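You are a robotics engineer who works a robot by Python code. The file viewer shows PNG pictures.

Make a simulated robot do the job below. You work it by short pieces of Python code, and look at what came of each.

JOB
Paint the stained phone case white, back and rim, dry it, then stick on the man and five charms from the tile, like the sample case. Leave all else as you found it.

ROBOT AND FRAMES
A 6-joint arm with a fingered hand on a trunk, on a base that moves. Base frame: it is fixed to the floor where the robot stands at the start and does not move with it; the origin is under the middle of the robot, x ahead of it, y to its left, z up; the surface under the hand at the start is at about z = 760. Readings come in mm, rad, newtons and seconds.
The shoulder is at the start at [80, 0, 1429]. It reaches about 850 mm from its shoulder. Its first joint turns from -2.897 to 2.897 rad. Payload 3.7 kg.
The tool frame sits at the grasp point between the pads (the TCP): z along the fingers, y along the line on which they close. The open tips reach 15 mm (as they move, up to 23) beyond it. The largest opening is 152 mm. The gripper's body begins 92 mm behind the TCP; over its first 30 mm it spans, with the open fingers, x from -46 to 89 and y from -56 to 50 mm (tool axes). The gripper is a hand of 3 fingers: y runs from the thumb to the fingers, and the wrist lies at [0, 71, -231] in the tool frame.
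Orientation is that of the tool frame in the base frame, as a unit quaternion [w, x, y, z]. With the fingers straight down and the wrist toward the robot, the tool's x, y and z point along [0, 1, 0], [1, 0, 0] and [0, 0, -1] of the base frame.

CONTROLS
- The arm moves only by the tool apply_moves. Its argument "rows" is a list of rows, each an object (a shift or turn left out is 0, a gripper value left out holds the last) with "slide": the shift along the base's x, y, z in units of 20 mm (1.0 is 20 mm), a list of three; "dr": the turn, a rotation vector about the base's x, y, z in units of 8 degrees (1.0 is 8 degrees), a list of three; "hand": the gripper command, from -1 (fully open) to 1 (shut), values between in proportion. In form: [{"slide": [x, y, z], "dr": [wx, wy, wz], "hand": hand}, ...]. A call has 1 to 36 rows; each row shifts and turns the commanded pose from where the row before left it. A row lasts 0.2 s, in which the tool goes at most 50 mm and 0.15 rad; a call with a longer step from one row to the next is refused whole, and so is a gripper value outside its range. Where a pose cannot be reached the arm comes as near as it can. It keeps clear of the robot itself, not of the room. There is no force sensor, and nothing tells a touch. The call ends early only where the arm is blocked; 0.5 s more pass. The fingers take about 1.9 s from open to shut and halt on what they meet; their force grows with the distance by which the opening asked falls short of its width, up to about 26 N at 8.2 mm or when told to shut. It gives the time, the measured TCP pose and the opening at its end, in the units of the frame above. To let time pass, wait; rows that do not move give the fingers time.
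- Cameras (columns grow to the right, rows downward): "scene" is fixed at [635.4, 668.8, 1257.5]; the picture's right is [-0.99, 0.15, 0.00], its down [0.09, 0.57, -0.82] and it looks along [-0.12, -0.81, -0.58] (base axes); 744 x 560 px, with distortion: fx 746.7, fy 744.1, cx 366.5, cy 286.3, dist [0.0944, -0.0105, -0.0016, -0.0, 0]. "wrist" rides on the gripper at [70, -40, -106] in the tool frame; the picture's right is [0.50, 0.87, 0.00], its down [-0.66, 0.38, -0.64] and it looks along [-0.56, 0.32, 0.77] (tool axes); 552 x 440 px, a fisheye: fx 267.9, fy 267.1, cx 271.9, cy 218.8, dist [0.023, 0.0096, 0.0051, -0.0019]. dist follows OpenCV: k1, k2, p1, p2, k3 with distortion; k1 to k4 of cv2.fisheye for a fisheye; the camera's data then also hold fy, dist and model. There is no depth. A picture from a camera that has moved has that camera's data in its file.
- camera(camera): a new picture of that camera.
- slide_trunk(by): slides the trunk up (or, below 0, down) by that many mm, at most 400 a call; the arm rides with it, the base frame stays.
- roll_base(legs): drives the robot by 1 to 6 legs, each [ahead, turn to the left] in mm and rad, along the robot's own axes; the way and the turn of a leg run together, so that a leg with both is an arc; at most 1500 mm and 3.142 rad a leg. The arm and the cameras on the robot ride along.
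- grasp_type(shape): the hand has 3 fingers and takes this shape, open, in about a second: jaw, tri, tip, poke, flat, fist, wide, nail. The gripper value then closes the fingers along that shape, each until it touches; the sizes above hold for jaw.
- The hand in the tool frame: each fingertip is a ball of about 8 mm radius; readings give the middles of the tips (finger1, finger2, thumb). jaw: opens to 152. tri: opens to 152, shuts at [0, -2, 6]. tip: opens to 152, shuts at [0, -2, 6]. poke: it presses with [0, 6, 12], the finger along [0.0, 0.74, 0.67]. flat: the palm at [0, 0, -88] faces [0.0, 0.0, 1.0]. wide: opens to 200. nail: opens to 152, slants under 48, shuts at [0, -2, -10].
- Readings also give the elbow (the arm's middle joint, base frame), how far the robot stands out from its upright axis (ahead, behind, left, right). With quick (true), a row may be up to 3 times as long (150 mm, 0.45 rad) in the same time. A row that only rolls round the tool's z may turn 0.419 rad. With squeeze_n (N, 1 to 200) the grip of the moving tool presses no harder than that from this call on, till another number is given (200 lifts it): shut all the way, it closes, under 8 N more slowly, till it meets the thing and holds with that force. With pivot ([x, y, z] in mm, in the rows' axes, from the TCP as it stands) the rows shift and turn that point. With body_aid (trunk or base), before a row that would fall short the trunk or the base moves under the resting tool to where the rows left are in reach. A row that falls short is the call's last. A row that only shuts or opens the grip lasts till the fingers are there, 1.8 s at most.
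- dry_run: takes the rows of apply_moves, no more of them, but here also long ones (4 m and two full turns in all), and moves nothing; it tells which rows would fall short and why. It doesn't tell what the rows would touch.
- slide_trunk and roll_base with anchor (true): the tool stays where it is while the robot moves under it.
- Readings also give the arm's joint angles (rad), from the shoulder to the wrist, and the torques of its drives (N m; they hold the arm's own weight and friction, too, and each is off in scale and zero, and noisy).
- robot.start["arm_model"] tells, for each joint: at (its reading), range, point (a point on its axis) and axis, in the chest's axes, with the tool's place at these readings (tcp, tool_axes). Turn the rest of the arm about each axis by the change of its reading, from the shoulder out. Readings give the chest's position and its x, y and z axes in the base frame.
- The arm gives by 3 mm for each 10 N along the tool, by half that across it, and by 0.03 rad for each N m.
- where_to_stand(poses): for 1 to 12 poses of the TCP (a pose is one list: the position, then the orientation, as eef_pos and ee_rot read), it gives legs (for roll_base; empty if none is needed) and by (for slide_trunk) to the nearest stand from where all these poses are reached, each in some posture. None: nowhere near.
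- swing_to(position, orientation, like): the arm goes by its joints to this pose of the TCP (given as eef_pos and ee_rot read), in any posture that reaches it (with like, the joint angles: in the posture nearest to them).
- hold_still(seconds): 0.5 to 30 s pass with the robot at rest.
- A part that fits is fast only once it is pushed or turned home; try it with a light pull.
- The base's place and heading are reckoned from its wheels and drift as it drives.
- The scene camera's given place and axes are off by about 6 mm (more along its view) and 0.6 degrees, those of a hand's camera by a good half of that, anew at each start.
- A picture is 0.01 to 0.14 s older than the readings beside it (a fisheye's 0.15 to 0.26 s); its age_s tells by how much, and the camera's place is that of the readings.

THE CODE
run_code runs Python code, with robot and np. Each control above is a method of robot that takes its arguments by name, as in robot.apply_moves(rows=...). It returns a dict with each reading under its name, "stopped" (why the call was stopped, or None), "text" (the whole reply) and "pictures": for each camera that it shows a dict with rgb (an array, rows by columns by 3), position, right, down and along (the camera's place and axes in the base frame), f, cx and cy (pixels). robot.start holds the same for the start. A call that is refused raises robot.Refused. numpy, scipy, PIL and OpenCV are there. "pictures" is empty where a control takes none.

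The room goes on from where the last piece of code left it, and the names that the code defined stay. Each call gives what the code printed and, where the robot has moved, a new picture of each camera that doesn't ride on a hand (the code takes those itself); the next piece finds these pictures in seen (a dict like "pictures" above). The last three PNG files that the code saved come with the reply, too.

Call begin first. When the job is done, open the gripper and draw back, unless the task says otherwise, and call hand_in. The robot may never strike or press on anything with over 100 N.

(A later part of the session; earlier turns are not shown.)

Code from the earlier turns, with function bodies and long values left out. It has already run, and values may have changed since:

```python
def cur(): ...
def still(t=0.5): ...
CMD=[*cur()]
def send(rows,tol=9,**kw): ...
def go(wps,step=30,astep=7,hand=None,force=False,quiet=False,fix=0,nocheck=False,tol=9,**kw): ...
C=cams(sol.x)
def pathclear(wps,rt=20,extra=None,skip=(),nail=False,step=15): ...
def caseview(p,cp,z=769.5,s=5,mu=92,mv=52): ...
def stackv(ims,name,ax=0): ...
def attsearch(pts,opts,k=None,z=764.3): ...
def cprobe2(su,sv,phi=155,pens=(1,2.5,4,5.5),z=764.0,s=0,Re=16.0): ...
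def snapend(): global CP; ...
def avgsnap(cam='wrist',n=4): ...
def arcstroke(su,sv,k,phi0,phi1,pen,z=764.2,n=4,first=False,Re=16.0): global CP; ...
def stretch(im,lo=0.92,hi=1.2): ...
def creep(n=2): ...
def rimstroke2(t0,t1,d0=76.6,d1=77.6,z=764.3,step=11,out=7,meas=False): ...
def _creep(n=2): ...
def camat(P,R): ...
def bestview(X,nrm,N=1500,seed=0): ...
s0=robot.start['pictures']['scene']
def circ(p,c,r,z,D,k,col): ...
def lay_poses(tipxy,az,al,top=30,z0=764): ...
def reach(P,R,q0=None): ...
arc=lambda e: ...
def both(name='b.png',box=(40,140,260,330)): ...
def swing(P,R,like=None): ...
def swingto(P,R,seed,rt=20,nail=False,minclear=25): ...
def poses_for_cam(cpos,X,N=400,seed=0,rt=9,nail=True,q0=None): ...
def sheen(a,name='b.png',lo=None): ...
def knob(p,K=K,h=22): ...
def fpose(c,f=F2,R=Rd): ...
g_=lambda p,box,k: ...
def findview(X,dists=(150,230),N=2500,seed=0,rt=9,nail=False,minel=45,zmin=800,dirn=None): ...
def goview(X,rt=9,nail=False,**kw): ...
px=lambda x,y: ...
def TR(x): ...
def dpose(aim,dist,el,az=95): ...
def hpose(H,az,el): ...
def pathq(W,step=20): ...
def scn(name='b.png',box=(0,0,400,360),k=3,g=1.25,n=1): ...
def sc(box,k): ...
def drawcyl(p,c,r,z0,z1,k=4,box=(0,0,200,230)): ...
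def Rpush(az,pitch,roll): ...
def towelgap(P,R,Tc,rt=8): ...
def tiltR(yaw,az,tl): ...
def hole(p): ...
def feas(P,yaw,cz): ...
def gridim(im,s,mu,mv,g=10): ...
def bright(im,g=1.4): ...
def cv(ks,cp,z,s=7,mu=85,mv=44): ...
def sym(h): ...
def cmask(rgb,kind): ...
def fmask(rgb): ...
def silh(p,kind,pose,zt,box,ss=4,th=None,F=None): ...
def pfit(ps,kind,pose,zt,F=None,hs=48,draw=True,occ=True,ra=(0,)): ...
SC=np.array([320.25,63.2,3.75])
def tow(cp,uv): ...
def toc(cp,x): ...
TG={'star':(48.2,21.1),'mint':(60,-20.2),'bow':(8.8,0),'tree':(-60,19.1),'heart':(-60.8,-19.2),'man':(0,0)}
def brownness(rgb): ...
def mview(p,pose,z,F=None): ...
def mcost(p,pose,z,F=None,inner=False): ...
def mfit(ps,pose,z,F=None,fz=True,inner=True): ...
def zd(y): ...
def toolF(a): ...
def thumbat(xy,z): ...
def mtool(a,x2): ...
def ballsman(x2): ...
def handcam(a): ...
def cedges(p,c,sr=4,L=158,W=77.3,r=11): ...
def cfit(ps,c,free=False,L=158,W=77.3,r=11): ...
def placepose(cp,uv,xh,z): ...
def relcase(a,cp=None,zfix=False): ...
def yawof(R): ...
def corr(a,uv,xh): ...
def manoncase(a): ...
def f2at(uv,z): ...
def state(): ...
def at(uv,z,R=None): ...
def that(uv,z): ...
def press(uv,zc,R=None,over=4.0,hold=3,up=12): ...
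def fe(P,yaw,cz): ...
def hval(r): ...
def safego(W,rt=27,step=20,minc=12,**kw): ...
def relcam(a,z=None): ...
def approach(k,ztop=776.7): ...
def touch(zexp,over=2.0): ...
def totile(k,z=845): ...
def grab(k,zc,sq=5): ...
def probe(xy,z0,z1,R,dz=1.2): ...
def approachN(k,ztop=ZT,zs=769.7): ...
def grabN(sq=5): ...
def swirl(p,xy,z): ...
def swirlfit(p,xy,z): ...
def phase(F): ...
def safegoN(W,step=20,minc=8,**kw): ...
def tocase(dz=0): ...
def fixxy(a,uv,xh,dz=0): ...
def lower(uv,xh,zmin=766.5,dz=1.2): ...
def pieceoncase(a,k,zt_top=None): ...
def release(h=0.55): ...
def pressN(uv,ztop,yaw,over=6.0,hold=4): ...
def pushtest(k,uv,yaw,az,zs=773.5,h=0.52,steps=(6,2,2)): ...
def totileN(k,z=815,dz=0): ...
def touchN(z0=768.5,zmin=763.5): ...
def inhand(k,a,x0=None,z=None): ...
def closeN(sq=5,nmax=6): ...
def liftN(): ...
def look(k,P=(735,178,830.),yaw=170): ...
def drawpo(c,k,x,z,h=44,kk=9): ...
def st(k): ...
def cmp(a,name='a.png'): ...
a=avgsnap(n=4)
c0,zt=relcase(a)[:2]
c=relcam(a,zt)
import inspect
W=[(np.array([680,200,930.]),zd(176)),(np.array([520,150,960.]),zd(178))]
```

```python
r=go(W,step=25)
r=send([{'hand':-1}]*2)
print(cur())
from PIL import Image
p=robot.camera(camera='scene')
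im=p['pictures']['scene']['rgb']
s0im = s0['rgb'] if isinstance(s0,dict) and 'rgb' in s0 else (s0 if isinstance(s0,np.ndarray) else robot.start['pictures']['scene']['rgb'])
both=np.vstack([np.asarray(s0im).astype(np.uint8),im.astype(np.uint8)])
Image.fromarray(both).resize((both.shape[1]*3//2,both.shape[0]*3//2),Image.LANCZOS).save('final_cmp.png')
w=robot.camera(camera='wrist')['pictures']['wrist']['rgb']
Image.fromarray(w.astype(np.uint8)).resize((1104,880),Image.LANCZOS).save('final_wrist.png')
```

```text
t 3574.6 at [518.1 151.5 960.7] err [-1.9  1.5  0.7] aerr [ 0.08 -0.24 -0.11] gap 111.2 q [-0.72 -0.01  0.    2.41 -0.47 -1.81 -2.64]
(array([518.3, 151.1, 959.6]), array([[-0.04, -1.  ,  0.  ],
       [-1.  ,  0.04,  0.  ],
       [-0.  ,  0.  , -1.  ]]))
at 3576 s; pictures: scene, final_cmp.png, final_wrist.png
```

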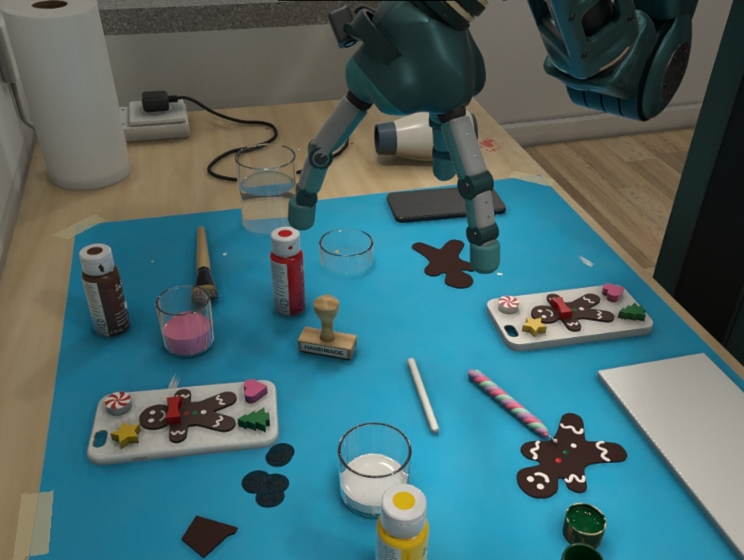

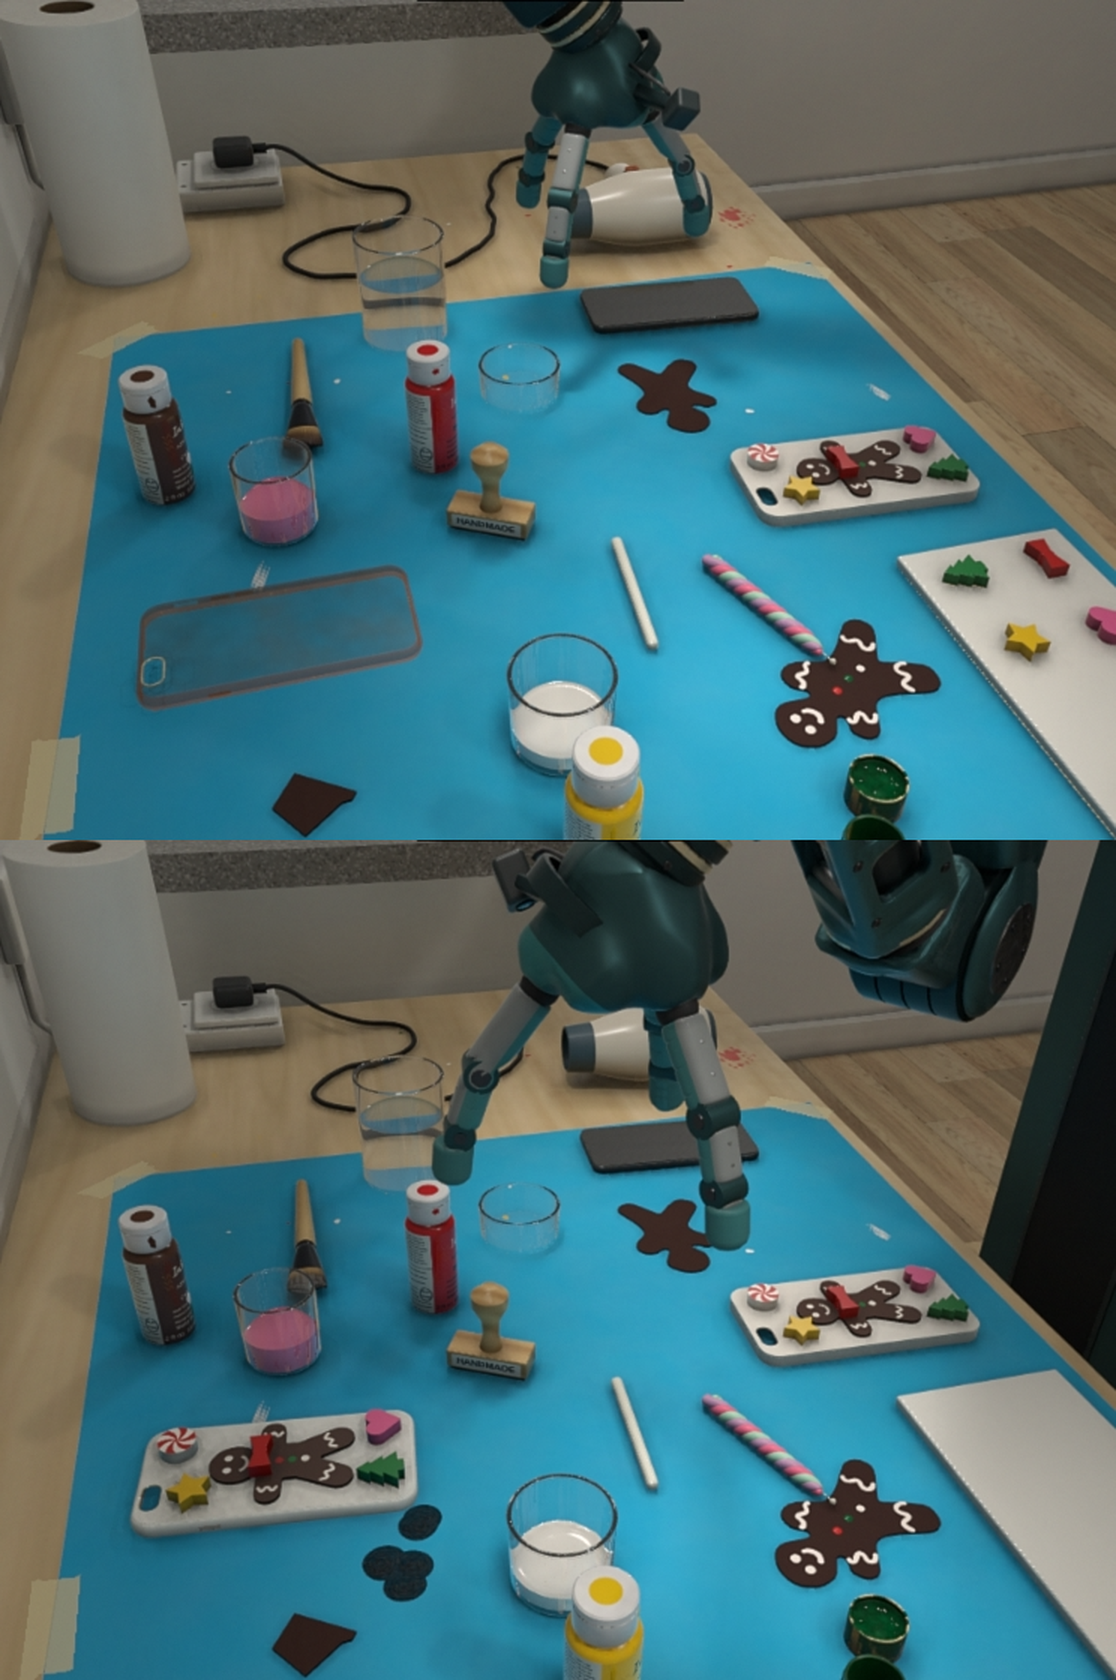

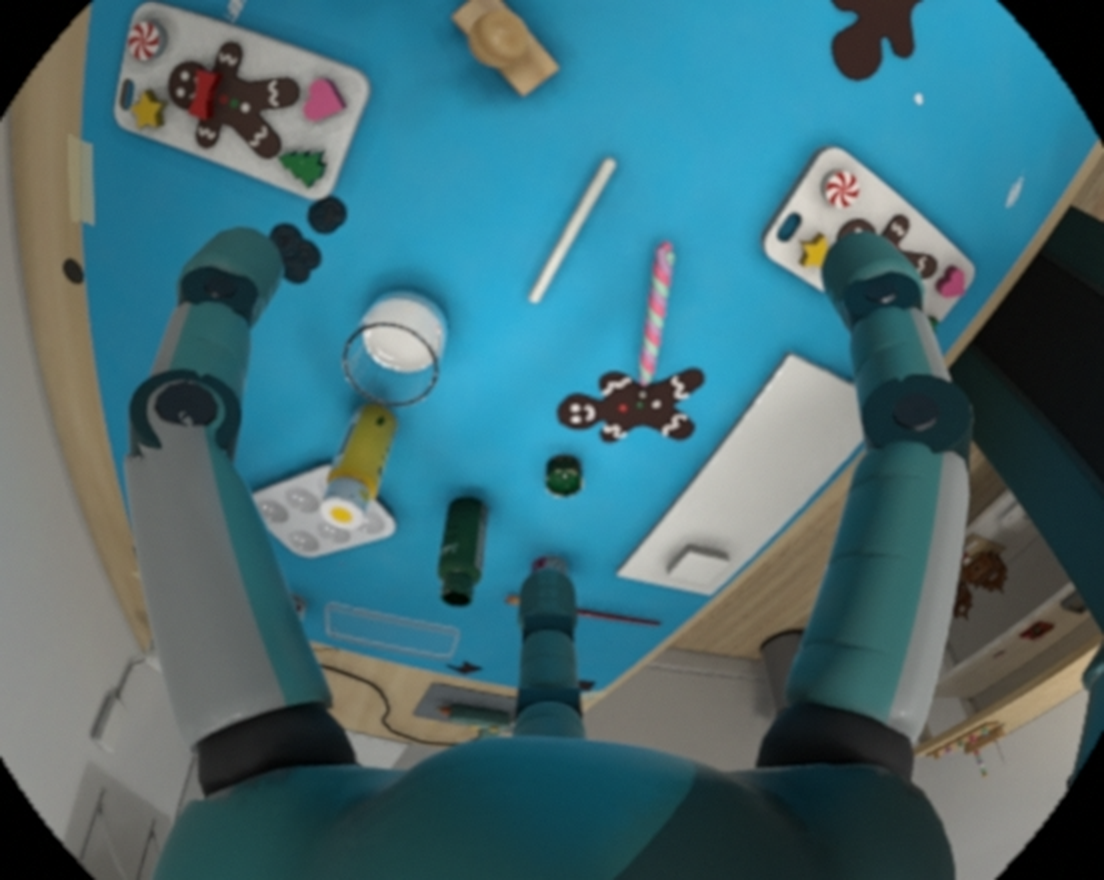

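Request:
hand_in()

```text
Handed in.
```

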